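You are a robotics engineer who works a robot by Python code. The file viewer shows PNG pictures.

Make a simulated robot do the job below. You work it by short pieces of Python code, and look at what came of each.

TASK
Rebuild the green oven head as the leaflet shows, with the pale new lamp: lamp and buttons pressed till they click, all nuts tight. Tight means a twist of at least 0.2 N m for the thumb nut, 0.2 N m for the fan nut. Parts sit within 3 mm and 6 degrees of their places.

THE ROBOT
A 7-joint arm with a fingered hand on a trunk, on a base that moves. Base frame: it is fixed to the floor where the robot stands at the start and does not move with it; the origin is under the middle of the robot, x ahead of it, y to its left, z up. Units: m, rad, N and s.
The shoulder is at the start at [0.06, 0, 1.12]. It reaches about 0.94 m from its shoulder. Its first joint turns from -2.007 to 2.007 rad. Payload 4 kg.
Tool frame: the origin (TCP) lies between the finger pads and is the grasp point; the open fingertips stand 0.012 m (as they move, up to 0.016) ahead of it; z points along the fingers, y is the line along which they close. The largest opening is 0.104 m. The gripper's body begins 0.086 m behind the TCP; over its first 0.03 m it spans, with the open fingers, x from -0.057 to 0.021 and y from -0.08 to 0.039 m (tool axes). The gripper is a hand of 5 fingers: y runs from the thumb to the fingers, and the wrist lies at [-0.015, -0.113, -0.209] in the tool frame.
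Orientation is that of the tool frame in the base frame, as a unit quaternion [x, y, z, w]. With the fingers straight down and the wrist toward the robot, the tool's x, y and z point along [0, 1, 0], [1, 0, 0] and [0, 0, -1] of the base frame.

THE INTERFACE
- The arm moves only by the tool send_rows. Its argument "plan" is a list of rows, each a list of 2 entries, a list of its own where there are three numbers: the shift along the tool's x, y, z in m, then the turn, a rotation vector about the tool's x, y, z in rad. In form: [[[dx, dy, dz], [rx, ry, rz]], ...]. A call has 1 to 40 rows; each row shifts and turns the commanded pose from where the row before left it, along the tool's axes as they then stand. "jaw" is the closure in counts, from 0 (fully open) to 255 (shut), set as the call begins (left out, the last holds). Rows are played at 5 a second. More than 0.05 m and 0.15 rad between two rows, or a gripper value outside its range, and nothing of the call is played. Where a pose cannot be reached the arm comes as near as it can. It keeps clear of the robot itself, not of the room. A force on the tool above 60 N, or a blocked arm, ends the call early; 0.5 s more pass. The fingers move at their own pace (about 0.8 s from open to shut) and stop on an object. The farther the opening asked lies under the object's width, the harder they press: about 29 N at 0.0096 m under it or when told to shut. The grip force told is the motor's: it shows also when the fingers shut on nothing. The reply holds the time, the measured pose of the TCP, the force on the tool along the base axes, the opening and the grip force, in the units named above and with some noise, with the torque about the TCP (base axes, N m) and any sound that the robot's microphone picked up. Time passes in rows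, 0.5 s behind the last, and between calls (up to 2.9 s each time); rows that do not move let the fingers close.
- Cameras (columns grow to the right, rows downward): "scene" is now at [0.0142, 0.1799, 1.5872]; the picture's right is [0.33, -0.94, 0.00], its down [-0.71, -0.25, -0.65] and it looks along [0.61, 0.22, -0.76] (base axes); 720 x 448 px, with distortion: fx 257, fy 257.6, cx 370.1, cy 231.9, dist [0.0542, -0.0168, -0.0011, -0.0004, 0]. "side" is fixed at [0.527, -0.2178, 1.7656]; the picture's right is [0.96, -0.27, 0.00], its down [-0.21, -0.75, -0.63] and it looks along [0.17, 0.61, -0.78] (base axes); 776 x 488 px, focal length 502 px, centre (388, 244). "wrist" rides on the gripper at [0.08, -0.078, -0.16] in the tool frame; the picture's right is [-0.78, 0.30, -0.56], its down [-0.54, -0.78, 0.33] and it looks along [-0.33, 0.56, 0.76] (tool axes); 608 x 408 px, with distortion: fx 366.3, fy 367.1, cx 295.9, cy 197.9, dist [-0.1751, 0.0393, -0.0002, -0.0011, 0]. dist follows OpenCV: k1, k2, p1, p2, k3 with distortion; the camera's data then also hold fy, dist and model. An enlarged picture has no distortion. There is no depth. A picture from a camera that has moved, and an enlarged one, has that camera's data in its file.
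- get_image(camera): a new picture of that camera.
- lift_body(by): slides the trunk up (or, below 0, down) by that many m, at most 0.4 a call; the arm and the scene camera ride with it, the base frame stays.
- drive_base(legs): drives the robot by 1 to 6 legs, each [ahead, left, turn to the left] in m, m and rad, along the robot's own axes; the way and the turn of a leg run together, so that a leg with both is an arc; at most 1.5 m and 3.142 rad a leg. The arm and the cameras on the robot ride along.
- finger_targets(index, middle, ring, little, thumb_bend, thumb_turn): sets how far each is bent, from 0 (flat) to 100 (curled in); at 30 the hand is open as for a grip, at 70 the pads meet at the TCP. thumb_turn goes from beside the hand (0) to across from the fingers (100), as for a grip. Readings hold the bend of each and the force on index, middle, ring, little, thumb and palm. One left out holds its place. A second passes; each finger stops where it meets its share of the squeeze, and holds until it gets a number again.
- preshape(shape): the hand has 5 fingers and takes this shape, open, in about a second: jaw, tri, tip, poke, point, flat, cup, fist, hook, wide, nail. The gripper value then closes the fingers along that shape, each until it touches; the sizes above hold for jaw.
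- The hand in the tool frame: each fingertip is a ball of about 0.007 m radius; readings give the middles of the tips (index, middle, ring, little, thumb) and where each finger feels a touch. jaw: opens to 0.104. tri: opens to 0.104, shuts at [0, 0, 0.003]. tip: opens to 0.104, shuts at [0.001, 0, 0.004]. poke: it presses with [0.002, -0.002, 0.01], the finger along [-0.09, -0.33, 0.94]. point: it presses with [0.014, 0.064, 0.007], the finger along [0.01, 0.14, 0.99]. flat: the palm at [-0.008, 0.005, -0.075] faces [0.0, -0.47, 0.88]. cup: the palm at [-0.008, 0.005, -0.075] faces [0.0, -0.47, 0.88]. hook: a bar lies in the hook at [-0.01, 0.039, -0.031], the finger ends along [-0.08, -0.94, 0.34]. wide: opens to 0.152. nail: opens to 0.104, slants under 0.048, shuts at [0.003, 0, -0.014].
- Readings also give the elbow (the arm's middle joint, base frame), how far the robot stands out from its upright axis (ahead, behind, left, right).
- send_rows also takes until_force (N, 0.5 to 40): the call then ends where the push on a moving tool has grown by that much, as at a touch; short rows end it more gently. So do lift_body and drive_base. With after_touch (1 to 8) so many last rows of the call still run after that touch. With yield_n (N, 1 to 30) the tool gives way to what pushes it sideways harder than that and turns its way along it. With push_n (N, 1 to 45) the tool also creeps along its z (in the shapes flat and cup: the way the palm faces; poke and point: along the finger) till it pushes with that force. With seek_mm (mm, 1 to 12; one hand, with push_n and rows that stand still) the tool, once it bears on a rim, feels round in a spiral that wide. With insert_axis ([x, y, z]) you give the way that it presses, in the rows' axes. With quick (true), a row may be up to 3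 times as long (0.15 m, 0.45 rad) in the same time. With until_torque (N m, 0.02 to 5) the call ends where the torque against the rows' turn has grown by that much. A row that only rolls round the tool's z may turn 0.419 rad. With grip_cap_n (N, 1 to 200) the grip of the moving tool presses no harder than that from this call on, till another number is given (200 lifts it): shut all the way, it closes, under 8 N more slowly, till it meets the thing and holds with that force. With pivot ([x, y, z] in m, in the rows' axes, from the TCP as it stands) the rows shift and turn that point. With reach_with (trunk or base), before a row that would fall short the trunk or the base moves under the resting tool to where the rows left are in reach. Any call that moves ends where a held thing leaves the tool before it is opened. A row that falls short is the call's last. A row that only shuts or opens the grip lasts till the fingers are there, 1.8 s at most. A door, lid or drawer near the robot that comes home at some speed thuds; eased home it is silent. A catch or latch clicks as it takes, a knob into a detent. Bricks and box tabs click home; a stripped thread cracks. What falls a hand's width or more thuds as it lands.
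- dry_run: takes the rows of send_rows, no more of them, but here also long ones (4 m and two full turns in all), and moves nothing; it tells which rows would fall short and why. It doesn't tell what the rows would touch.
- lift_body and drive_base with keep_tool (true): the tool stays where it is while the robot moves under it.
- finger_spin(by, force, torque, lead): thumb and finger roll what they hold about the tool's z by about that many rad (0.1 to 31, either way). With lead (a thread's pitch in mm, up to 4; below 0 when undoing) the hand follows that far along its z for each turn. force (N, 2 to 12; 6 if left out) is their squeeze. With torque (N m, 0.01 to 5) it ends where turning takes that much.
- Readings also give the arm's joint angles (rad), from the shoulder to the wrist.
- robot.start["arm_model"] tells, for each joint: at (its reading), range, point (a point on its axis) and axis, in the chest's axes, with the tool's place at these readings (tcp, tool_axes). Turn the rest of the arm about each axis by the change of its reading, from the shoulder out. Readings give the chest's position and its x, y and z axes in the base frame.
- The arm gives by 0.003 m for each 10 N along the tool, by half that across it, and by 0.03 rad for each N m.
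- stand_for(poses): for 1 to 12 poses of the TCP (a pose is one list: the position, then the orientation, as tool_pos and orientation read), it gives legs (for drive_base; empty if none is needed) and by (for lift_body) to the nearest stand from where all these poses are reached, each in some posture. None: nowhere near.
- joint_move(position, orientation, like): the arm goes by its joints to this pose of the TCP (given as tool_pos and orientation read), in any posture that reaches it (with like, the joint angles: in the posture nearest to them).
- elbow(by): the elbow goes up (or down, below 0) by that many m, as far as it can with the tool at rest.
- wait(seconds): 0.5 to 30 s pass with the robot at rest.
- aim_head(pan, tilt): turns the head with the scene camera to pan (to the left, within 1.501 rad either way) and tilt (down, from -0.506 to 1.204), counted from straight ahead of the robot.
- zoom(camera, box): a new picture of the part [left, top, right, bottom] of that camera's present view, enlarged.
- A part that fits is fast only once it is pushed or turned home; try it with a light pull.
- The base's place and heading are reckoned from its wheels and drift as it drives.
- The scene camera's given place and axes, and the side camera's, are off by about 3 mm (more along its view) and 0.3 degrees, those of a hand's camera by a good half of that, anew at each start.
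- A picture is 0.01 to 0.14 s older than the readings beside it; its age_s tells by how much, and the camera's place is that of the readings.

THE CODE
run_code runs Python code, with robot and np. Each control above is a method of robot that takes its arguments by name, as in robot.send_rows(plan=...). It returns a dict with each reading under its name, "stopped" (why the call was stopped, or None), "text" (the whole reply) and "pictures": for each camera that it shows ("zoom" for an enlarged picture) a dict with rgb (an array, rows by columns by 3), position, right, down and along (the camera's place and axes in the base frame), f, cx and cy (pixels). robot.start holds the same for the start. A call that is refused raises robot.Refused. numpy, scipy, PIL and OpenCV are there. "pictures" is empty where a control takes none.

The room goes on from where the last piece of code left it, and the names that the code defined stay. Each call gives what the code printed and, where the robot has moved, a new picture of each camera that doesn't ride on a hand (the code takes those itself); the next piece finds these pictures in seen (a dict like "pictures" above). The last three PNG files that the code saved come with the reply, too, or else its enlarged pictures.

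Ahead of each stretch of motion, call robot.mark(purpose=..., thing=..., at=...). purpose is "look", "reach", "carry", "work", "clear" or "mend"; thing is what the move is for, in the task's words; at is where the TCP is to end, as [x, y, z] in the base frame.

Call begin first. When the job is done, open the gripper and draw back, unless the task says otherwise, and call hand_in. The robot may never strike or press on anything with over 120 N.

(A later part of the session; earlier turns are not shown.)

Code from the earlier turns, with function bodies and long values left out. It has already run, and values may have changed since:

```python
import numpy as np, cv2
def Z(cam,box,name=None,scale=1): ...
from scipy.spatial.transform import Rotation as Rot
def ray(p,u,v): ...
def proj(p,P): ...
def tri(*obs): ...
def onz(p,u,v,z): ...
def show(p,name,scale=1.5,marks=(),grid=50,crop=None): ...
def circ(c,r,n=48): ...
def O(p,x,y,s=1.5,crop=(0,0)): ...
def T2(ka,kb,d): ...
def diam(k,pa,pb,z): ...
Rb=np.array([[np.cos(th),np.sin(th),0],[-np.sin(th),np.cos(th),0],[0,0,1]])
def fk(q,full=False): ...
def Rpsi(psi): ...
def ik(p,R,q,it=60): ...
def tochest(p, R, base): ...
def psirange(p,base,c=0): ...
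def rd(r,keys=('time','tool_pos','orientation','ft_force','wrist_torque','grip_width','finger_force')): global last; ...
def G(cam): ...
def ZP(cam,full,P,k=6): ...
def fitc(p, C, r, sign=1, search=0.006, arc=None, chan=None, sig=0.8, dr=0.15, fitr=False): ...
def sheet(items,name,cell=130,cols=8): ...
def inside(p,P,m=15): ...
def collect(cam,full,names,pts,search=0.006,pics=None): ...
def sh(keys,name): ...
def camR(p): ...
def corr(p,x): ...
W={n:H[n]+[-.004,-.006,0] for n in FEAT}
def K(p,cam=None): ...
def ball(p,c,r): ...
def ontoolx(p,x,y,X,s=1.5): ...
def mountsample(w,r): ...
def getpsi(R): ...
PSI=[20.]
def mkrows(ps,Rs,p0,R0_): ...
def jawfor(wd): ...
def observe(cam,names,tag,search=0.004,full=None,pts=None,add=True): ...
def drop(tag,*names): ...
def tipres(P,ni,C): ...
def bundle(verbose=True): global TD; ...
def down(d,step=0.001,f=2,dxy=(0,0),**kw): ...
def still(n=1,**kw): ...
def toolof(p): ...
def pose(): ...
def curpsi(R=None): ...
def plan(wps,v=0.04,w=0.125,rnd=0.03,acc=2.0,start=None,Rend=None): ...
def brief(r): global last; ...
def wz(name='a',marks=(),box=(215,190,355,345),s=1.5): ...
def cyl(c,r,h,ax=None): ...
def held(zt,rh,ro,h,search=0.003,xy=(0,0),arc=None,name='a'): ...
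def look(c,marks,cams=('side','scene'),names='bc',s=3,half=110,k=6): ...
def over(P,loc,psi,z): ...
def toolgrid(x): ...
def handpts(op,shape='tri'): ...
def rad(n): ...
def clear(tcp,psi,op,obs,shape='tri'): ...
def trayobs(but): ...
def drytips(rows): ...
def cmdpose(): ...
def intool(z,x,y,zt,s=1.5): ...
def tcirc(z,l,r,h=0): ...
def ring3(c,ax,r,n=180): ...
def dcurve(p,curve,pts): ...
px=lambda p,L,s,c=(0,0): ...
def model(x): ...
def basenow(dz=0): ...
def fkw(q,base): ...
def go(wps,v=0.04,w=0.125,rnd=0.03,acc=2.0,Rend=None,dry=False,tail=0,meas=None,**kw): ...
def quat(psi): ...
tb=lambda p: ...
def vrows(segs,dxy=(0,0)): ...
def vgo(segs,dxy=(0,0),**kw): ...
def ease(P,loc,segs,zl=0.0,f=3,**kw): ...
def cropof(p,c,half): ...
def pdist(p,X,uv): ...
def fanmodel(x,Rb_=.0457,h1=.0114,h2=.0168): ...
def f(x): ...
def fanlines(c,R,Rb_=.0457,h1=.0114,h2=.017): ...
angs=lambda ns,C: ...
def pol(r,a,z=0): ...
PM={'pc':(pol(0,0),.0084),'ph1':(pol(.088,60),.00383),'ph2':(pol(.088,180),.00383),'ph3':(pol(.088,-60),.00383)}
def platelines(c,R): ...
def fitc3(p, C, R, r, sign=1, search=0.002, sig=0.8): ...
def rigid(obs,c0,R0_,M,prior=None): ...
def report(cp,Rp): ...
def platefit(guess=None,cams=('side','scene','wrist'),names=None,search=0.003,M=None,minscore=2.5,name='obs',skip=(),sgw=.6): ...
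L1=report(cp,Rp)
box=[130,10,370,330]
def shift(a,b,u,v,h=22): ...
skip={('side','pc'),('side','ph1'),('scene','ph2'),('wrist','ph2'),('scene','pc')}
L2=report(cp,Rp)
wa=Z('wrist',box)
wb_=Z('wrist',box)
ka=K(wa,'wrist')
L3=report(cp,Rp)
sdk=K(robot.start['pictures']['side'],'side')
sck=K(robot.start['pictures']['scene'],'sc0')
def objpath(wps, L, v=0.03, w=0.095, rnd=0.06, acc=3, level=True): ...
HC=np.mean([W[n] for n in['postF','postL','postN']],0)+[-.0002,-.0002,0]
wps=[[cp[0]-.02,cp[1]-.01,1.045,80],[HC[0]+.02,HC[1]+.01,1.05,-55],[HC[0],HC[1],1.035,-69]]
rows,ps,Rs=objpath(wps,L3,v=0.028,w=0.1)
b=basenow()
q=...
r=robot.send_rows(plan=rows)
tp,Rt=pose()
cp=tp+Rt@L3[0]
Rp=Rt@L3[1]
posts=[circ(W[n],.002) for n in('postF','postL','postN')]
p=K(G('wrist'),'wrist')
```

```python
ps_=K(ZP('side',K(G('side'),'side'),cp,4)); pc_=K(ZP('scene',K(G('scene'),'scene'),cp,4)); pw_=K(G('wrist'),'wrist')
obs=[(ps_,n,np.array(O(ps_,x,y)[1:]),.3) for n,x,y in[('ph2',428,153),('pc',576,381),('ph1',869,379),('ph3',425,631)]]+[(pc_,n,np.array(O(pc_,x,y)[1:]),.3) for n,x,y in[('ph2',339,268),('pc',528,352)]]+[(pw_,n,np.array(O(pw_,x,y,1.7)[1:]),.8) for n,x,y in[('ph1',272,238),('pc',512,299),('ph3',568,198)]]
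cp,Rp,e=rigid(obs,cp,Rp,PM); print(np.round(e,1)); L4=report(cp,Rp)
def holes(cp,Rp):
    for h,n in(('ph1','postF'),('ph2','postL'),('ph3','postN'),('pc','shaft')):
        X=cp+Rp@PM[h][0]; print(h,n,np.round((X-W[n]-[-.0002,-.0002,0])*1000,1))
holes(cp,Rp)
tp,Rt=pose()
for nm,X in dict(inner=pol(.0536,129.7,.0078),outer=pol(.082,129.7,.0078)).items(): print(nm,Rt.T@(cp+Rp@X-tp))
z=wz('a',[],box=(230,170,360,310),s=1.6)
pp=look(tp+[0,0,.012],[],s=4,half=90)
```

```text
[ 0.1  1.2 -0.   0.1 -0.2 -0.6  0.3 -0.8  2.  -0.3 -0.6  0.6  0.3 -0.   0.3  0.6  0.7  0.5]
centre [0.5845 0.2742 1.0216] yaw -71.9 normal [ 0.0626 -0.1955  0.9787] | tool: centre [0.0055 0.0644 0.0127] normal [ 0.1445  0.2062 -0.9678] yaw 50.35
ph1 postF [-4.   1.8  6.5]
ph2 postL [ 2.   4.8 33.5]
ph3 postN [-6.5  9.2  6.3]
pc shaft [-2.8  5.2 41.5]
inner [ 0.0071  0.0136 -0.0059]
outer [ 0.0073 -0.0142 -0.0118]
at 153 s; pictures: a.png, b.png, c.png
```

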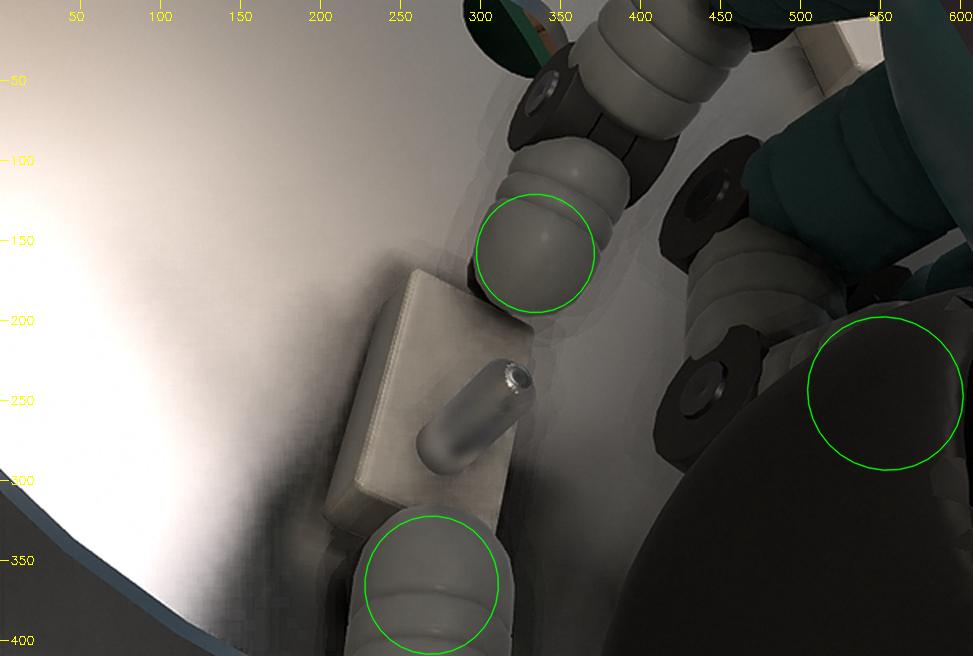

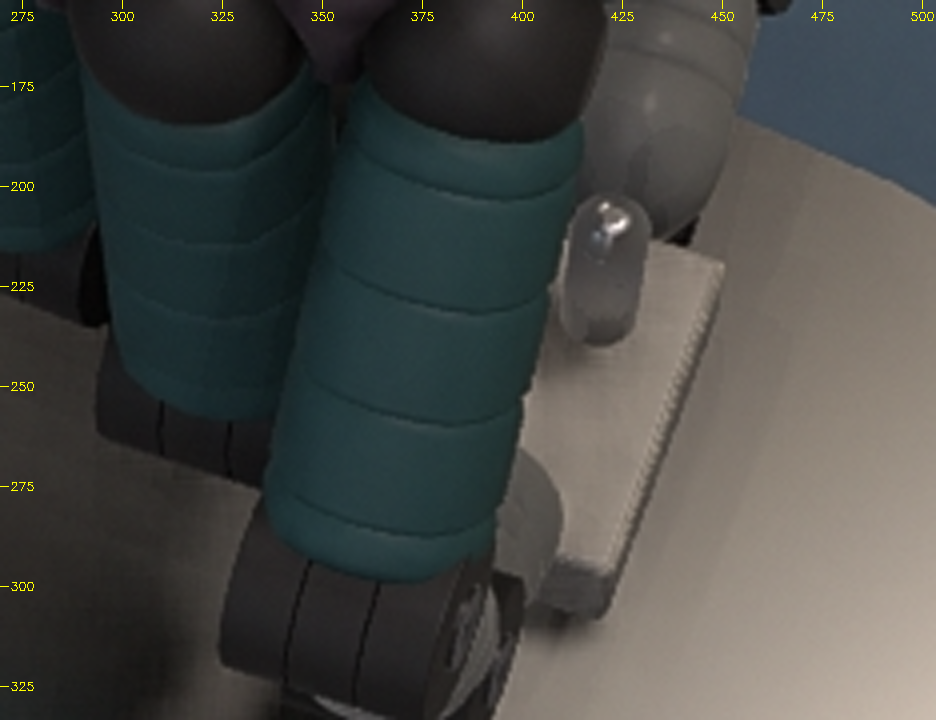

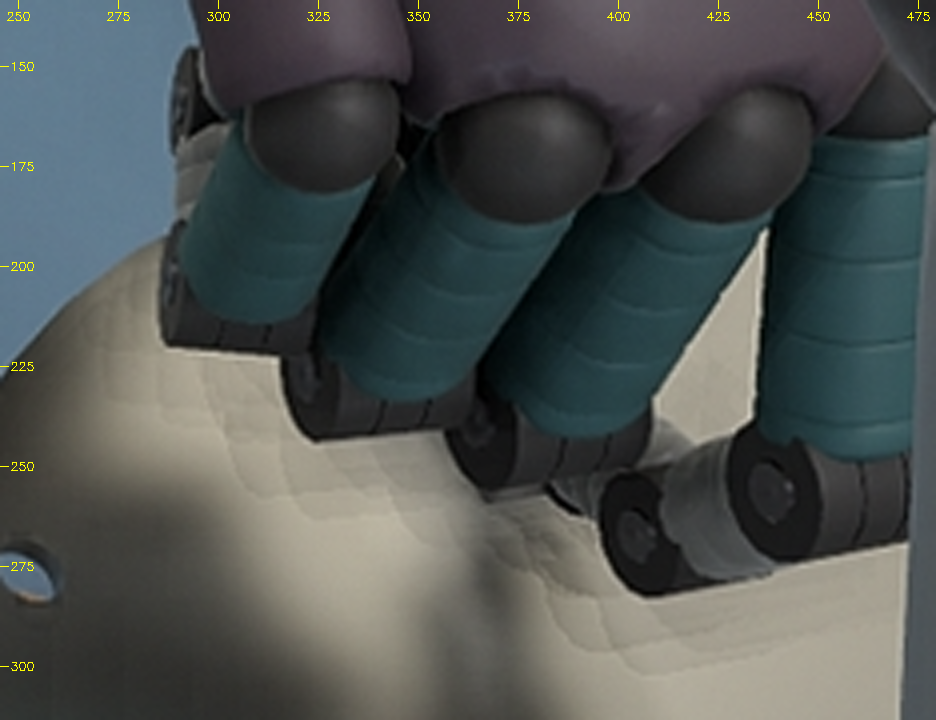

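```python
robot.mark(purpose='mend',thing='reflector plate',at=[0.612,0.338,1.0])
pc,Rc=cmdpose(); pm,Rm=pose()
piv=W['postN']+(pc-pm)
axr=np.cross(Rp[:,2],[0,0,1.]); ang=np.arcsin(np.linalg.norm(axr)); axr/=np.linalg.norm(axr); print(np.degrees(ang))
def leanrows(frac,n=8,extra=np.array([-.001,.001,-.0012])):
    ps=[];Rs=[]
    for k in range(1,n+1):
        t=k/n; t=t*t*(3-2*t)
        Q=Rot.from_rotvec(axr*ang*t).as_matrix(); Q2=Rot.from_rotvec(axr*ang*t*frac).as_matrix()
        grip=pc+Rc@np.array([.004,0,-.008]); R=Q2@Rc
        ps.append(piv+Q@(grip-piv)-R@np.array([.004,0,-.008])+extra*min(1,2*t)); Rs.append(R)
    return mkrows(ps,Rs,pc,Rc),ps,Rs
for fr in(1,.7,.5):
    rows,ps,Rs=leanrows(fr); print(fr,ps[-1],robot.dry_run(plan=rows)['text'][:250])
Q=Rot.from_rotvec(axr*ang).as_matrix(); holes(W['postN']+Q@(cp-W['postN'])+[-.001,.001,-.0012],Q@Rp)
```

```text
11.844484177537659
1 [0.6141 0.3345 1.0068] every row is in reach
fingertips at the last pose, as now bent (base frame): [[0.608, 0.321, 1.024], [0.608, 0.355, 1.061], [0.595, 0.368, 1.065], [0.585, 0.376, 1.069], [0.628, 0.354, 1.017]]
0.7 [0.614  0.335  1.0068] every row is in reach
fingertips at the last pose, as now bent (base frame): [[0.609, 0.32, 1.023], [0.609, 0.352, 1.063], [0.596, 0.365, 1.067], [0.586, 0.373, 1.072], [0.629, 0.353, 1.018]]
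0.5 [0.6139 0.3353 1.0069] every row is in reach
fingertips at the last pose, as now bent (base frame): [[0.609, 0.32, 1.022], [0.609, 0.35, 1.063], [0.597, 0.363, 1.069], [0.587, 0.37, 1.074], [0.629, 0.353, 1.018]]
ph1 postF [-5.4  3.8  2.8]
ph2 postL [-0.2  9.5  2.8]
ph3 postN [-7.8 11.2  2.8]
pc shaft [-4.4  8.1 28.8]
at 153 s; pictures: scene, side
```

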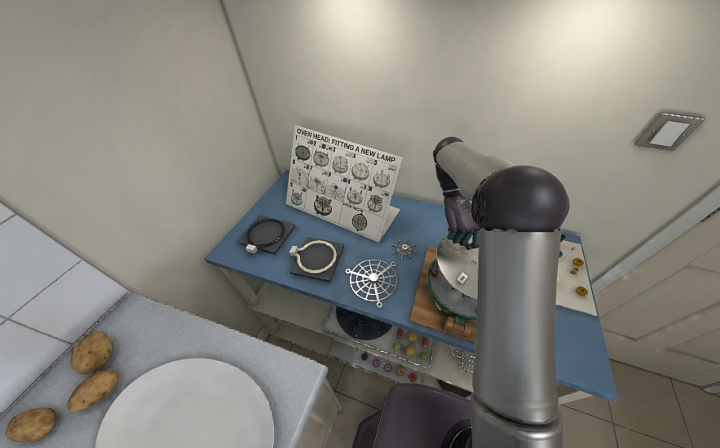

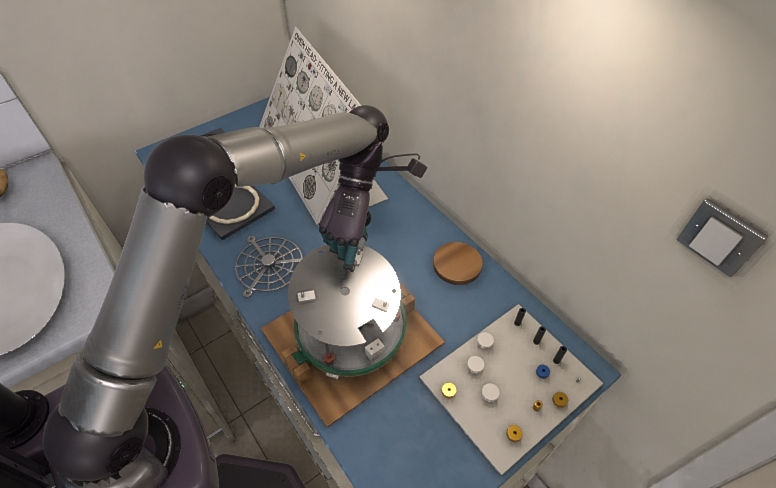

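```python
rows,ps,Rs=leanrows(0.55,n=9)
r=brief(robot.send_rows(plan=rows+[[[0,0,0],[0,0,0]]]*2)); print(r['joint angles'],r['fingertips'])
tp,Rt=pose(); cg=np.array([HC[0]-.0044,HC[1]+.008,HC[2]+.003]); Rg=Rot.from_euler('z',-71.9,degrees=True).as_matrix()
cp,Rp,obs=platefit((Rt.T@(cg-tp),Rt.T@Rg),search=0.005); L5=report(cp,Rp); holes(cp,Rp)
for nm,X in dict(inner=pol(.0536,129.7,.0078),outer=pol(.082,129.7,.0078)).items(): print(nm,Rt.T@(cp+Rp@X-tp))
z=wz('a',[],box=(230,170,360,310),s=1.6)
```

```text
t=155.9 p=[0.6131 0.3359 1.0078] psi=-122.5 tilt=[-0.142  0.077] F=[-0.8, 0.5, -1.5] T=[0.05, 0.01, 0.03] w=0.0214 gf=19.8 ff=[17.0, 0.1, 0.0, 0.0, 17.3, 0.1]
   ! ['mean force: [-0.11, -0.28, -1.85]', 'touch: [[0.0012, 0.013, -0.0078], -, -, -, [0.0014, -0.0152, -0.0062]]']
[-0.478, 0.88, -0.216, 1.136, -0.157, 1.861, 2.81] [[0.0052, 0.0183, -0.0138], [-0.0082, -0.003, -0.0581], [-0.0251, -0.0053, -0.0648], [-0.0374, -0.0052, -0.0703], [0.0039, -0.0204, -0.0134]]
[('side', 'ph1'), ('side', 'ph2'), ('side', 'ph3'), ('wrist', 'pc'), ('wrist', 'ph1'), ('wrist', 'ph3')] [-0.4 -0.   0.2 -0.  -0.1 -0.1 -0.2 -0.1 -0.1 -0.  -0.5 -0.2]
centre [0.584  0.2769 1.0095] yaw -71.6 normal [ 0.0003 -0.0008  1.    ] | tool: centre [0.0069 0.0653 0.0076] normal [ 0.0783  0.1428 -0.9866] yaw 50.93
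ph1 postF [-4.2  4.   3.3]
ph2 postL [0.4 9.1 3.4]
ph3 postN [-6.4 10.7  3.3]
pc shaft [-3.4  7.9 29.4]
inner [ 0.0072  0.0134 -0.0077]
outer [ 0.0071 -0.0147 -0.0118]
at 156 s; pictures: scene, side, obs.png, a.png
```

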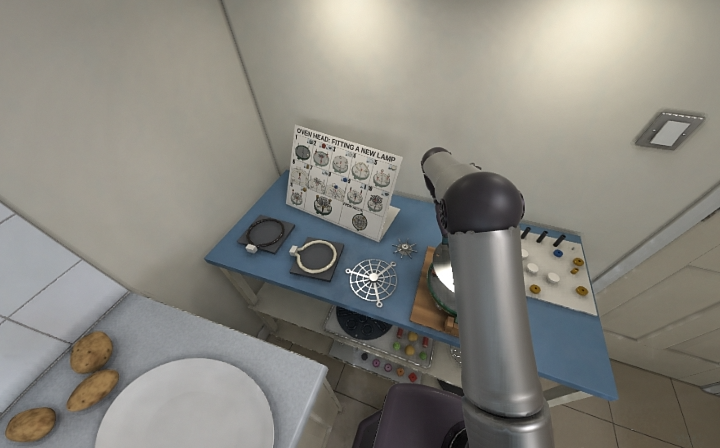

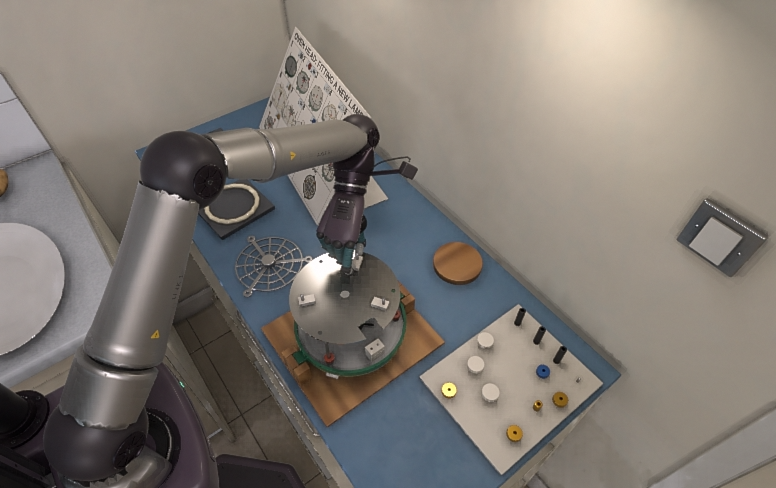

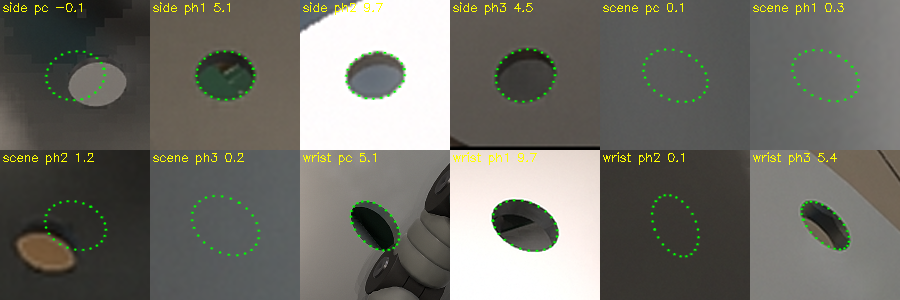

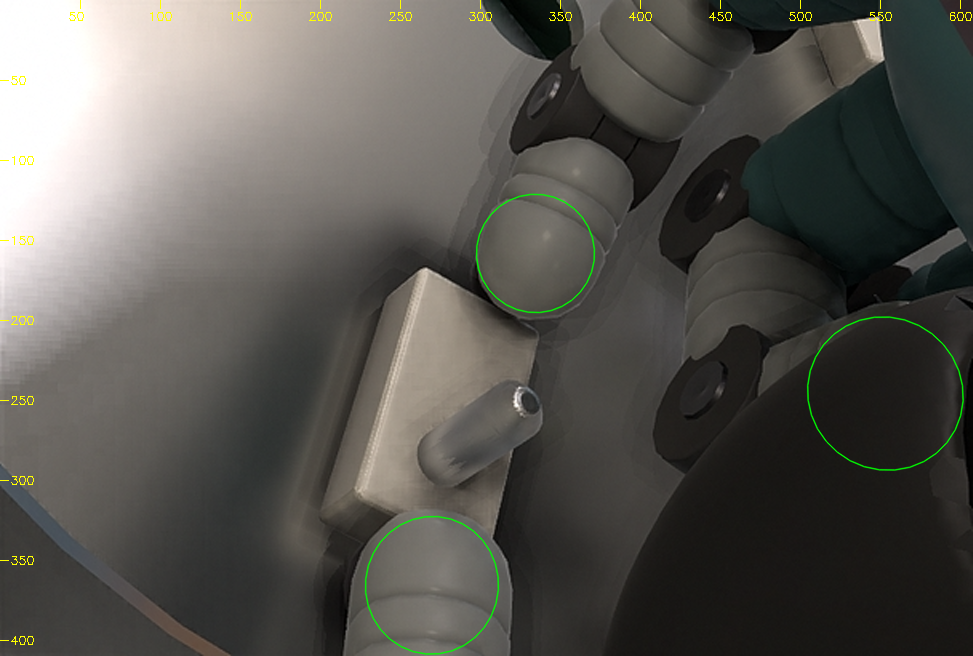

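```python
r=still(1,jaw=jawfor(0.036))
cp,Rp,obs=platefit(L5,search=0.002,cams=('side','wrist'),skip={('side','pc'),('wrist','ph2')}); report(cp,Rp); holes(cp,Rp)
S=cp+Rp@pol(.0678,129.7,.0078)
g=over(S,(0.003,-0.001),-123.3,cp[2]-0.0055)
r=go([g],v=0.004,w=0.04,meas=True,acc=1.5,Rend=None) if False else None
pc,Rc=cmdpose(); pm,Rm=pose(); Rg=Rpsi(-123.3); e=Rot.from_matrix(Rc.T@Rg).as_rotvec()
ps=[pc+(np.array(g[:3])-pm)*t for t in(.15,.5,.85,1)]; Rs=[Rc@Rot.from_rotvec(e*t).as_matrix() for t in(.2,.6,.9,1)]
rows=mkrows(ps,Rs,pc,Rc); t=robot.dry_run(plan=rows)['text']; print(t[:60])
if t.startswith('every') and abs(cp[2]-1.0093)<0.001:
    r=brief(robot.send_rows(plan=rows)); print(r['joint angles'])
    tp,Rt=pose()
    cp,Rp,obs=platefit((Rt.T@(cp-tp),Rt.T@Rp),search=0.002,cams=('side','wrist'),skip={('side','pc'),('wrist','ph2')}); L5=report(cp,Rp); holes(cp,Rp)
    print(Rt.T@(cp+Rp@pol(.0678,129.7,.0078)-tp))
    z=wz('a',[],box=(230,170,360,310),s=1.6)
```

```text
t=157.3 p=[0.6128 0.3358 1.0073] psi=-122.5 tilt=[-0.142  0.077] F=[0.6, -0.8, 0.5] T=[0.02, -0.02, 0.01] w=0.0361 gf=0.0 ff=[0.0, 0.0, 0.1, 0.1, 0.0, 0.1]
   ! ['mean force: [-0.04, 0.17, -0.16]']
[('side', 'ph1'), ('side', 'ph2'), ('side', 'ph3'), ('wrist', 'pc'), ('wrist', 'ph1'), ('wrist', 'ph3')] [-0.4  0.1 -0.  -0.   0.  -0.3 -0.4 -0.2  0.1 -0.2 -0.5 -0. ]
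centre [0.5834 0.277  1.0092] yaw -71.81 normal [ 0.0015 -0.0004  1.    ] | tool: centre [0.0067 0.0656 0.0075] normal [ 0.077   0.1429 -0.9867] yaw 50.62
ph1 postF [-4.8  3.8  2.9]
ph2 postL [0.2 9.4 3.1]
ph3 postN [-7.2 11.   3.1]
pc shaft [-3.9  8.  29.1]
every row is in reach
fingertips at the last pose, as now be
t=158.7 p=[0.6182 0.334  1.004 ] psi=-123.2 tilt=[0.004 0.001] F=[0.0, 0.2, 0.1] T=[0.0, 0.01, 0.01] w=0.0359 gf=0.1 ff=[0.1, 0.1, 0.0, 0.0, 0.1, 0.1]
[-0.428, 0.801, -0.197, 1.223, -0.091, 1.726, 2.768]
[('side', 'ph1'), ('side', 'ph2'), ('side', 'ph3'), ('wrist', 'pc'), ('wrist', 'ph1'), ('wrist', 'ph3')] [0.7 0.1 0.4 0.1 0.8 0.6 1.7 0.6 1.6 0.7 1.6 0.4]
centre [0.5836 0.2762 1.0102] yaw -71.77 normal [ 0.0012 -0.0011  1.    ] | tool: centre [ 0.0025  0.067  -0.0066] normal [ 0.005  -0.0004 -1.    ] yaw 51.42
ph1 postF [-4.7  3.   3.9]
ph2 postL [0.2 8.5 4.2]
ph3 postN [-7.  10.1  4. ]
pc shaft [-3.8  7.2 30.1]
[ 0.0012 -0.0008 -0.0144]
at 159 s; pictures: scene, side, obs.png, a.png
```

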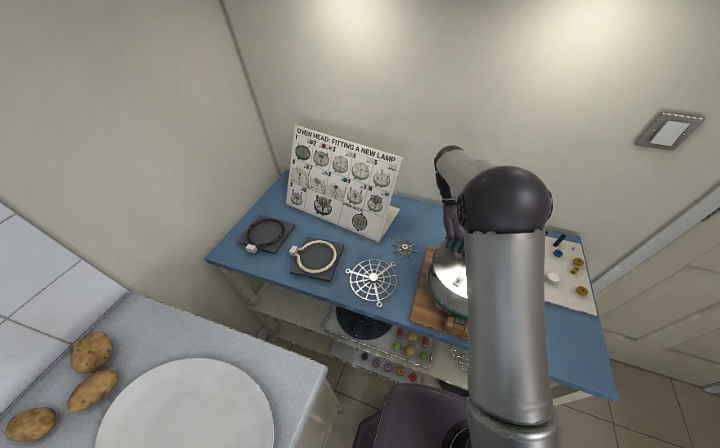

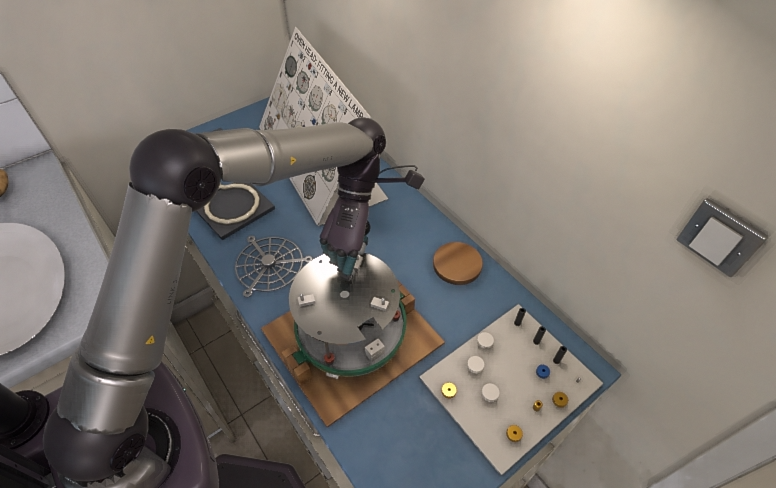

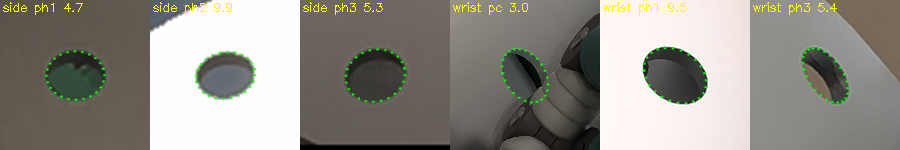

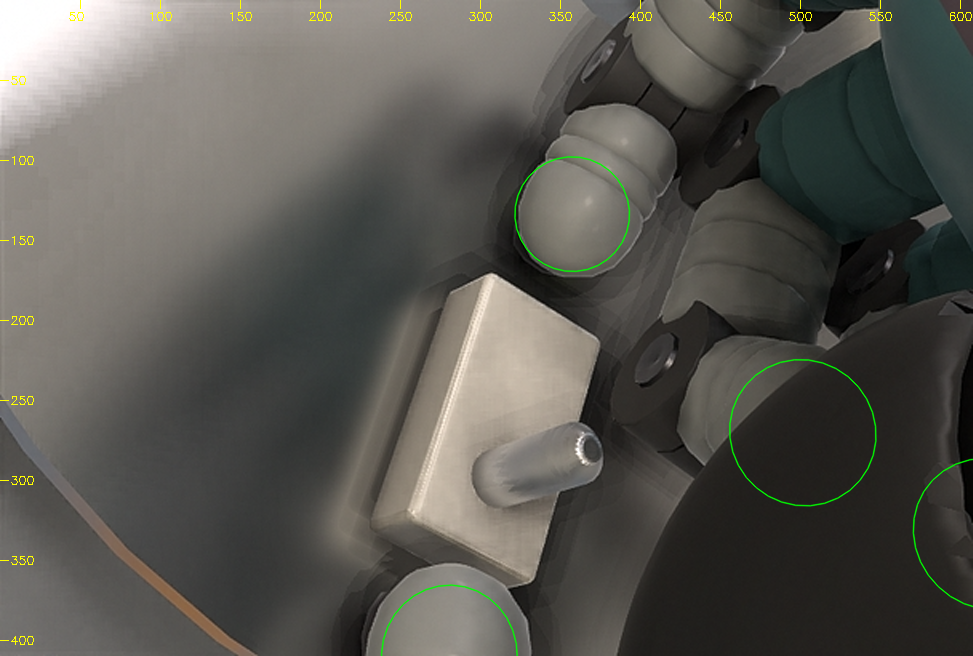

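```python
d=Rt@np.array([-0.0012,0,0])
r=vgo([(0.003,0.0006)],dxy=d[:2],until_force=1.8)
print(pose()[0])
r=vgo([(0.0005,0.0005)],jaw=255,grip_cap_n=200); print(r['fingertips'])
r=still(2)
cp,Rp,obs=platefit(L5,search=0.004,cams=('side','wrist'),skip={('side','pc'),('wrist','ph2'),('wrist','pc')}); L6=report(cp,Rp); holes(cp,Rp)
z=wz('a',[],box=(230,170,360,310),s=1.6)
```

```text
t=160.5 p=[0.6162 0.3344 1.0014] psi=-123.2 tilt=[0.004 0.001] F=[1.1, 0.3, 0.7] T=[0.0, -0.02, 0.01] w=0.0361 gf=0.0 ff=[0.6, 0.1, 0.0, 0.0, 0.1, 0.0]
   ! ['touch: [[0.0051, 0.0207, -0.0056], -, -, -, -]', "stopped in row 5: the force on the tool changed by as much as was asked; the commanded pose now lies on the row's line, as far along as the tool got"]
[0.6167 0.334  1.0022]
t=162.2 p=[0.6154 0.3361 1.0016] psi=-123.2 tilt=[0.004 0.001] F=[0.0, 1.5, 3.5] T=[0.02, 0.01, -0.03] w=0.0228 gf=28.9 ff=[24.2, 0.0, 0.0, 0.0, 26.0, 0.0]
   ! ['touch: [[-0.001, 0.013, -0.0093], -, -, -, [-0.0005, -0.0163, -0.0086]]']
[[0.0032, 0.0176, -0.0131], [-0.0076, -0.0038, -0.0552], [-0.0247, -0.0063, -0.0623], [-0.0358, -0.0079, -0.0683], [0.0014, -0.02, -0.015]]
t=162.8 p=[0.6155 0.3361 1.0016] psi=-123.2 tilt=[0.004 0.001] F=[0.6, 1.6, 3.8] T=[0.02, 0.01, -0.04] w=0.0228 gf=29.6 ff=[24.3, 0.0, 0.0, 0.1, 26.2, 0.0]
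   ! ['mean force: [0.36, 1.73, 3.38]', 'touch: [[-0.001, 0.0134, -0.0092], -, -, -, [0.0004, -0.0163, -0.0089]]']
[('side', 'ph1'), ('side', 'ph2'), ('side', 'ph3'), ('wrist', 'ph1'), ('wrist', 'ph3')] [ 0.1  0.1  0.4 -0.1  0.5  0.2  1.8  0.5  0.6  0.1]
centre [0.5835 0.2771 1.0094] yaw -72.11 normal [ 0.0013 -0.0002  1.    ] | tool: centre [ 0.0039  0.0675 -0.007 ] normal [ 0.0039 -0.0038 -1.    ] yaw 51.23
ph1 postF [-4.9  3.4  3.1]
ph2 postL [0.7 9.6 3.3]
ph3 postN [-7.5 11.4  3.3]
pc shaft [-3.9  8.1 29.3]
at 163 s; pictures: scene, side, obs.png, a.png
```

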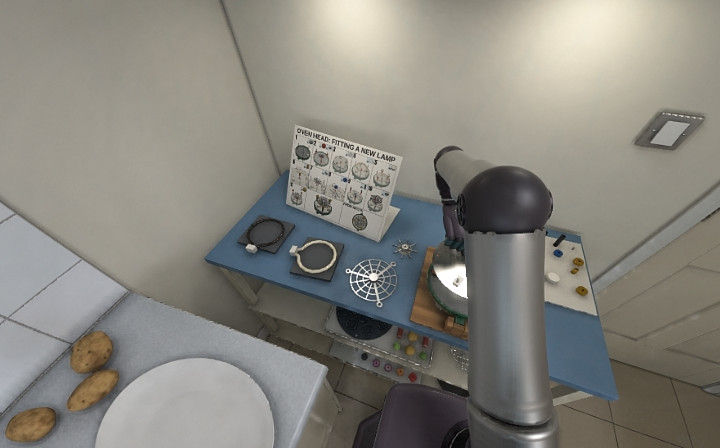

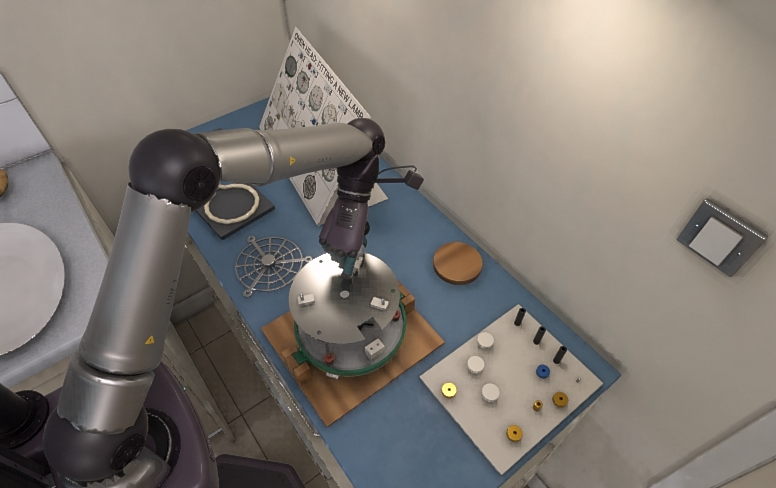

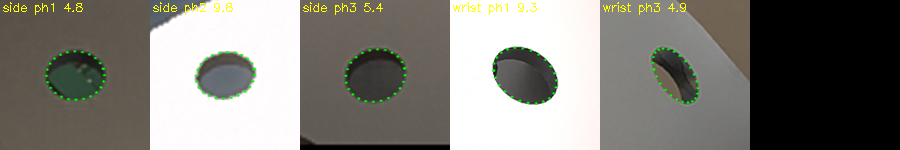

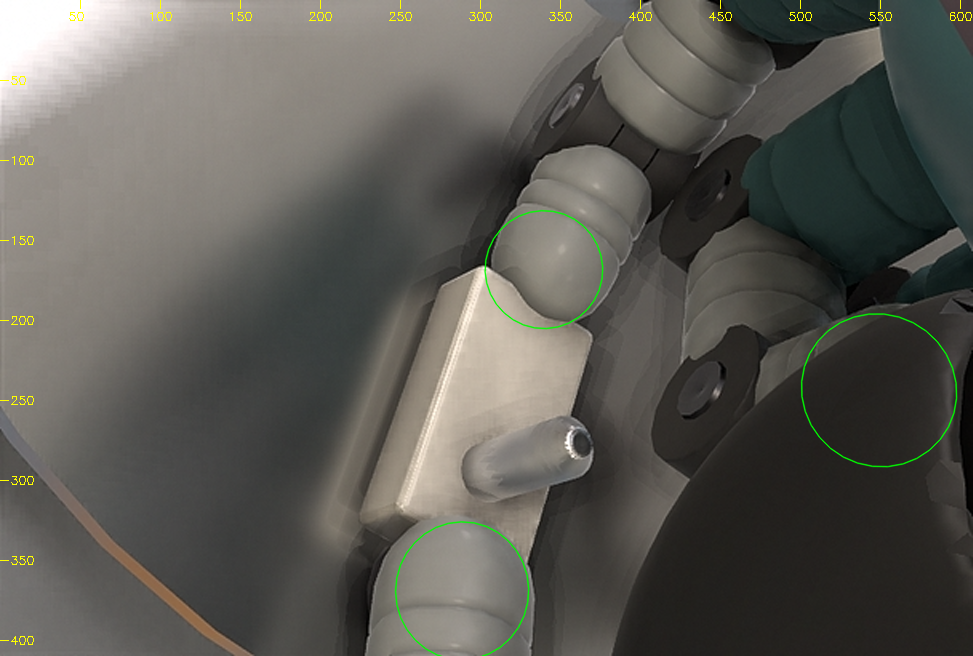

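```python
robot.mark(purpose='carry',thing='reflector plate',at=[0.617,0.33,0.926])
def nudge(dp,drot,piv=None,n=4,**kw):
    # world shift dp and world rotation vector drot about the point piv (given in measured coordinates)
    pc,Rc=cmdpose(); pm,Rm=pose(); B=pc if piv is None else np.array(piv)+(pc-pm); ps=[];Rs=[]
    for k in range(1,n+1):
        t=k/n; t=t*t*(3-2*t) if n>2 else t
        Q=Rot.from_rotvec(np.array(drot)*t).as_matrix(); ps.append(B+Q@(pc-B)+np.array(dp)*t); Rs.append(Q@Rc)
    rows=mkrows(ps,Rs,pc,Rc); t=robot.dry_run(plan=rows)['text']
    if not t.startswith('every'): raise RuntimeError(t)
    return brief(robot.send_rows(plan=rows,**kw))
tp,Rt=pose()
r=nudge([0,0,0.0065],Rt@np.array([-0.055,0,0]),piv=tp+Rt@np.array([.003,0,-.009]),n=4); print(r['fingertips'])
tp,Rt=pose(); cg=cp+[0,0,.004]
cp,Rp,obs=platefit((Rt.T@(cg-tp),Rt.T@Rp),search=0.007,cams=('side','wrist'),skip={('side','pc'),('wrist','ph2'),('wrist','pc')}); L6=report(cp,Rp); holes(cp,Rp)
```

```text
t=164.0 p=[0.6152 0.3354 1.007 ] psi=-123.4 tilt=[-0.051 -0.003] F=[-0.1, 0.6, -3.0] T=[0.14, -0.08, 0.04] w=0.0214 gf=29.1 ff=[25.1, 0.0, 0.1, 0.1, 24.9, 0.0]
   ! ['touch: [[0.0006, 0.014, -0.0083], -, -, -, [-0.0013, -0.0151, -0.0089]]']
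[[0.0041, 0.0188, -0.0118], [-0.0078, -0.0028, -0.0577], [-0.0257, -0.0055, -0.0659], [-0.0369, -0.0059, -0.0703], [0.0017, -0.0194, -0.0156]]
[('side', 'ph1'), ('side', 'ph2'), ('wrist', 'ph1')] [0.5 0.1 0.  0.  0.9 0.3]
centre [0.5861 0.2737 1.013 ] yaw -68.8 normal [ 0.021  -0.0153  0.9997] | tool: centre [ 0.0077  0.0671 -0.0027] normal [ 0.0236  0.0529 -0.9983] yaw 54.49
ph1 postF [-1.3  5.   4.8]
ph2 postL [-1.5  4.4  8.8]
ph3 postN [-1.   4.7  6.9]
pc shaft [-1.2  4.7 32.9]
at 164 s; pictures: scene, side, obs.png
```

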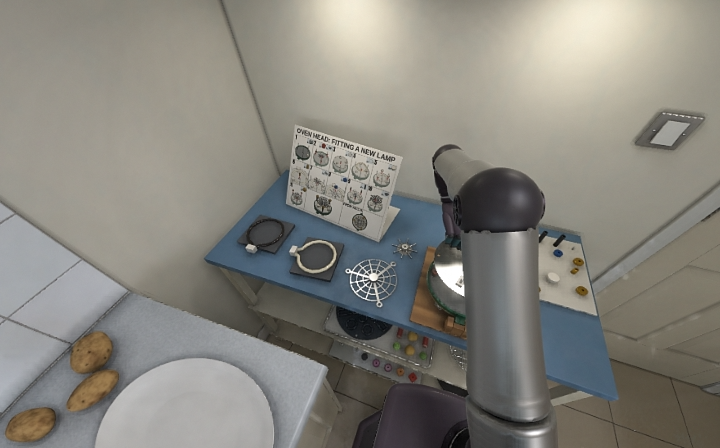

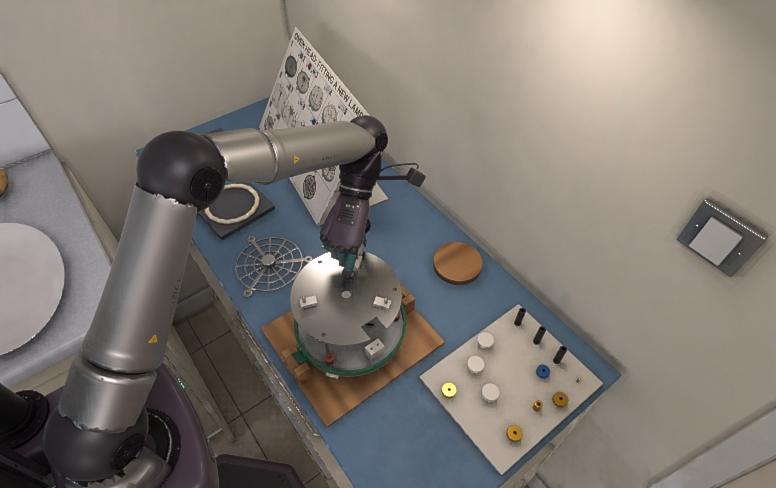

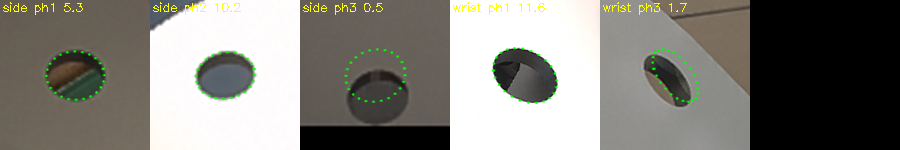

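```python
def platefit(guess=None,cams=('side','wrist'),names=None,search=0.003,M=None,minscore=2.5,name='obs',skip=(('side','pc'),('wrist','ph2'),('wrist','pc')),sgw=.7):
    M=M or PM; tp,Rt=pose(); L=guess; c=tp+Rt@L[0]; R=Rt@L[1]; obs=[];items=[]
    for cam in cams:
        full=K(G(cam),cam)
        for n in (names or M):
            if (cam,n) in skip: continue
            X=c+R@M[n][0]
            if not inside(full,X,10): continue
            p=K(ZP(cam,full,X,4 if cam=='wrist' else 6))
            Xc,s=fitc3(p,X,R,M[n][1],M[n][2] if len(M[n])>2 else 1,search)
            items.append((p,Xc,M[n][1],f'{cam} {n} {s:.1f}'))
            if s>minscore: obs.append((p,n,proj(p,Xc),.2 if cam!='wrist' else sgw))
    sheet(items,name,cols=5,cell=200)
    c,R,e=rigid(obs,c,R,M,prior=(.01,.1)); print([(o[0]['cam'],o[1]) for o in obs],np.round(e[:-6],1))
    return c,R,obs
cp,Rp,obs=platefit(L6,search=0.004,cams=('side','wrist','scene'),skip={('side','pc'),('wrist','ph2'),('wrist','pc'),('scene','pc'),('scene','ph1'),('scene','ph3')}); L6=report(cp,Rp); holes(cp,Rp)
```

```text
[('side', 'ph1'), ('side', 'ph2'), ('side', 'ph3'), ('wrist', 'ph1'), ('wrist', 'ph3')] [ 0.1 -0.   0.2 -0.   0.   0.2  0.8  0.6  0.3 -0.1]
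centre [0.5861 0.2739 1.012 ] yaw -68.85 normal [ 0.0078 -0.0298  0.9995] | tool: centre [ 0.0076  0.0669 -0.0016] normal [ 0.0206  0.0722 -0.9972] yaw 54.44
ph1 postF [-1.4  5.2  4.7]
ph2 postL [-1.5  4.6  8.5]
ph3 postN [-1.1  5.   4.1]
pc shaft [-1.3  4.9 31.8]
at 164 s; pictures: obs.png
```

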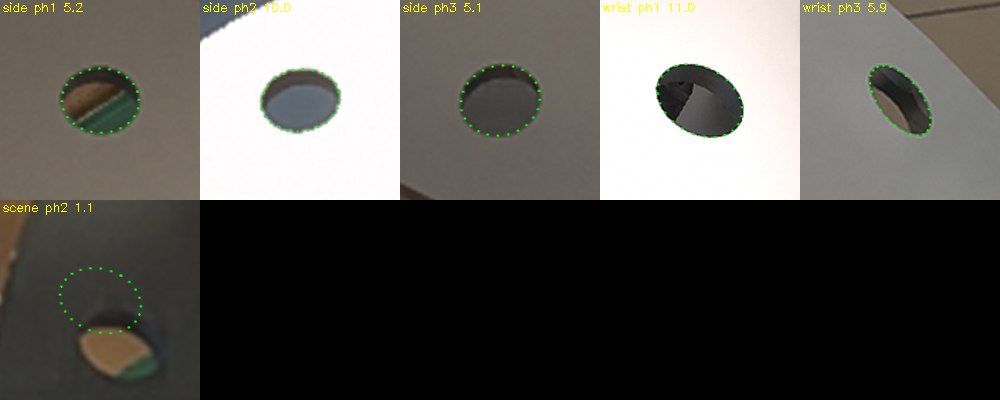

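```python
drot=np.cross(Rp[:,2],[0,0,1.])
r=nudge([0.0013,-0.0049,-0.0003],drot,piv=cp,n=4); print(r['fingertips'])
PM2={k:(v[0],v[1],0 if k=='ph2' else 1) for k,v in PM.items()}
sk={('side','pc'),('wrist','ph2'),('wrist','pc'),('scene','pc'),('scene','ph1'),('scene','ph3')}
cp,Rp,obs=platefit(L6,search=0.003,cams=('side','wrist','scene'),skip=sk,M=PM2); L6=report(cp,Rp); holes(cp,Rp)
```

```text
t=165.4 p=[0.6161 0.33   1.0078] psi=-123.3 tilt=[-0.075  0.022] F=[0.3, 0.0, -2.1] T=[0.17, -0.1, 0.0] w=0.0213 gf=29.0 ff=[24.8, 0.0, 0.1, 0.0, 25.0, 0.0]
   ! ['touch: [[0.0009, 0.0147, -0.0087], -, -, -, [-0.0008, -0.0153, -0.008]]']
[[0.0043, 0.0184, -0.0117], [-0.0078, -0.0028, -0.0577], [-0.0257, -0.0055, -0.0659], [-0.0369, -0.0059, -0.0703], [0.0019, -0.021, -0.0152]]
[('side', 'ph1'), ('side', 'ph2'), ('side', 'ph3'), ('wrist', 'ph1'), ('wrist', 'ph3')] [ 0.1  0.   0.  -0.  -0.2 -0.1  0.4  0.2 -0.8 -0.4]
centre [0.5859 0.2692 1.013 ] yaw -69.91 normal [-0.0052  0.0108  0.9999] | tool: centre [ 0.0073  0.0678 -0.0007] normal [ 0.0146  0.0701 -0.9974] yaw 53.52
ph1 postF [-1.8 -1.2  7.4]
ph2 postL [-0.1  0.5  5.8]
ph3 postN [-2.5  1.2  7.2]
pc shaft [-1.5  0.2 32.9]
at 165 s; pictures: scene, side, obs.png
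```

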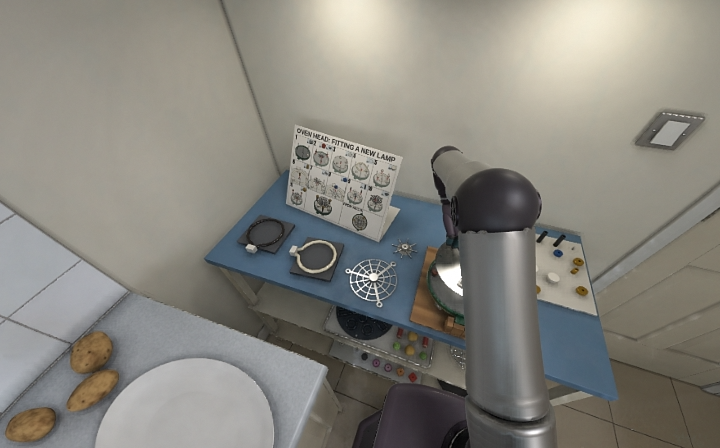

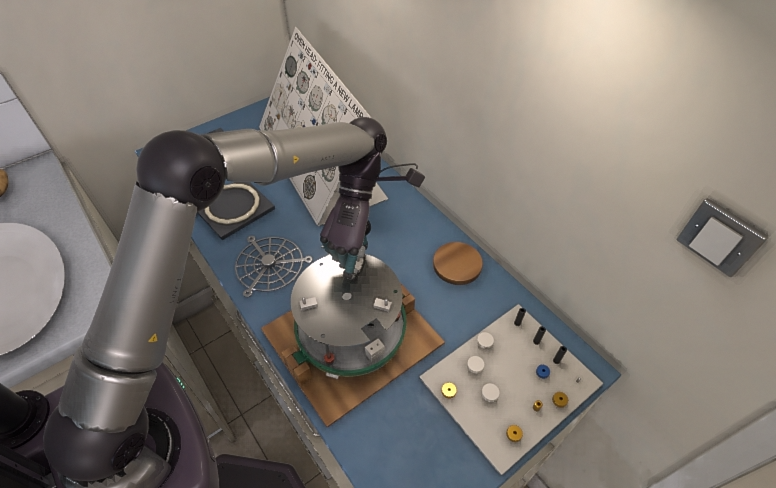

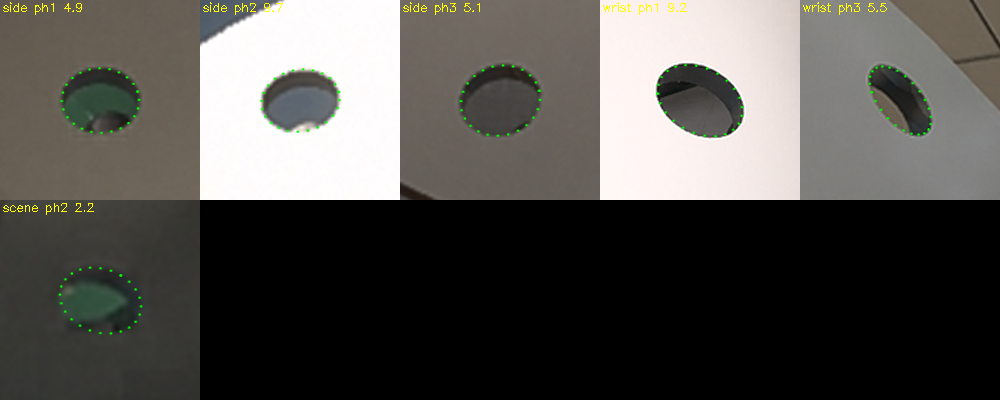

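```python
r=nudge([0.0015,-0.0002,-0.0025],[0,0,np.radians(0.9)],piv=cp,n=3); print(r['fingertips'])
sk=sk|{('scene','ph2')}
cp,Rp,obs=platefit(L6,search=0.003,skip=sk); L6=report(cp,Rp); holes(cp,Rp)
```

```text
t=166.2 p=[0.6178 0.33   1.0043] psi=-122.6 tilt=[-0.077  0.022] F=[0.1, 0.2, -2.7] T=[0.16, -0.11, 0.03] w=0.0213 gf=29.0 ff=[25.0, 0.0, 0.0, 0.0, 25.0, 0.1]
   ! ['touch: [[0.0001, 0.0137, -0.0088], -, -, -, [-0.0011, -0.0151, -0.008]]']
[[0.0043, 0.0184, -0.0117], [-0.0078, -0.0028, -0.0577], [-0.0257, -0.0055, -0.0659], [-0.0369, -0.0059, -0.0703], [0.0019, -0.021, -0.0152]]
[('side', 'ph1'), ('side', 'ph2'), ('side', 'ph3'), ('wrist', 'ph1'), ('wrist', 'ph3')] [ 0.6  0.1 -0.1  0.   0.3  0.2  3.1  0.7  2.3  0.7]
centre [0.5869 0.2695 1.0113] yaw -69.74 normal [-0.0038  0.0145  0.9999] | tool: centre [ 0.0052  0.0682 -0.0011] normal [ 0.0115  0.0644 -0.9979] yaw 52.74
ph1 postF [-0.8 -0.6  5.7]
ph2 postL [0.6 0.7 3.8]
ph3 postN [-1.3  1.4  5.9]
pc shaft [-0.4  0.4 31.2]
at 166 s; pictures: scene, side, obs.png
```

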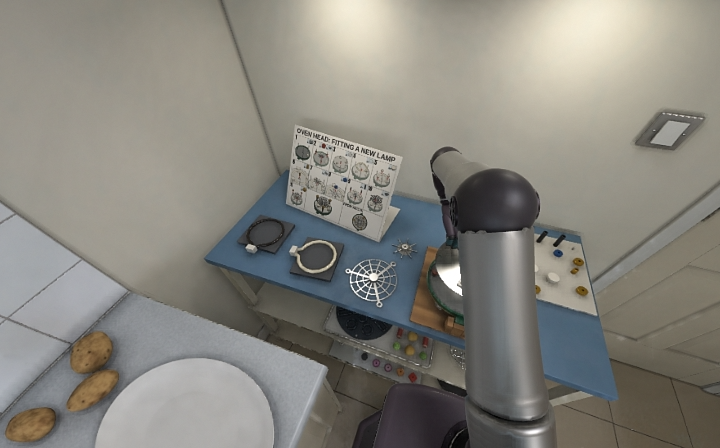

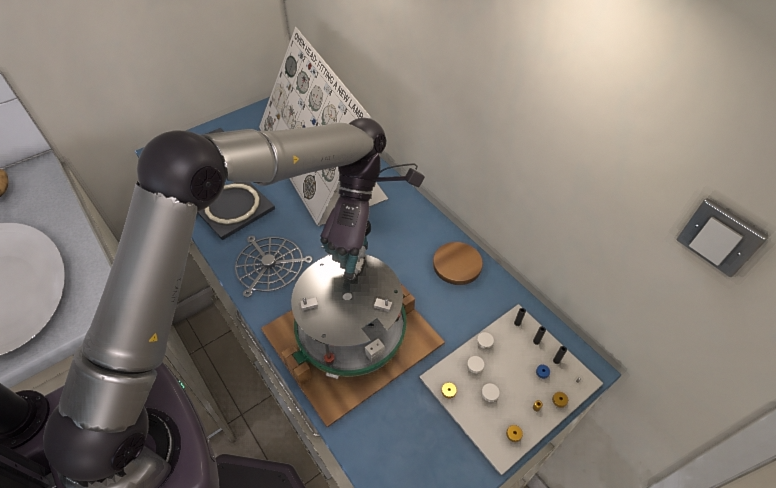

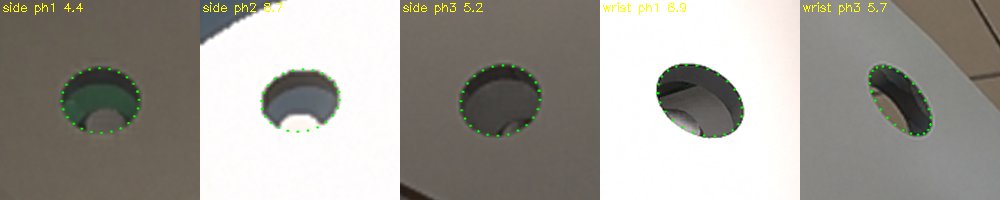

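```python
pc,Rc=cmdpose(); pm,Rm=pose(); B=cp+(pc-pm); ps=[];Rs=[]
for k in range(1,11):
    t=min(1,k/2); Q=Rot.from_euler('z',0.7*t,degrees=True).as_matrix(); ps.append(B+Q@(pc-B)+np.array([.0005,-.0006,0])*t-[0,0,0.0012*max(k-1,0)]); Rs.append(Q@Rc)
r=brief(robot.send_rows(plan=mkrows(ps,Rs,pc,Rc),until_force=4)); print(r['fingertips'])
cp,Rp,obs=platefit(L6,search=0.003,skip=sk,minscore=1.5); L7=report(cp,Rp); holes(cp,Rp)
p=K(ZP('side',K(G('side'),'side'),cp,5)); show(p,'a',1.5)
```

```text
t=168.5 p=[0.6182 0.3304 0.9932] psi=-121.6 tilt=[-0.075  0.023] F=[0.3, -2.1, -2.0] T=[0.14, -0.06, 0.11] w=0.0214 gf=29.0 ff=[25.9, 0.0, 0.0, 0.0, 24.7, 0.0]
   ! ['touch: [[-0.0012, 0.0134, -0.0076], -, -, -, [-0.0013, -0.016, -0.0084]]']
[[0.0018, 0.018, -0.0118], [-0.0078, -0.0028, -0.0577], [-0.0257, -0.0055, -0.0659], [-0.0369, -0.0059, -0.0703], [0.0012, -0.0214, -0.0133]]
[('side', 'ph1'), ('side', 'ph2'), ('side', 'ph3'), ('wrist', 'ph1'), ('wrist', 'ph3')] [-0.2  0.1  0.2 -0.   0.3  0.   0.6  0.1  0.3  0.1]
centre [0.5877 0.27   1.001 ] yaw -68.99 normal [-0.0134  0.0312  0.9994] | tool: centre [ 0.006   0.0665 -0.0017] normal [-0.0063  0.055  -0.9985] yaw 52.68
ph1 postF [ 0.2  1.1 -3.6]
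ph2 postL [ 0.4  0.8 -8.1]
ph3 postN [ 0.3  1.2 -3.8]
pc shaft [ 0.3  1.  20.9]
at 169 s; pictures: scene, side, obs.png, a.png
```

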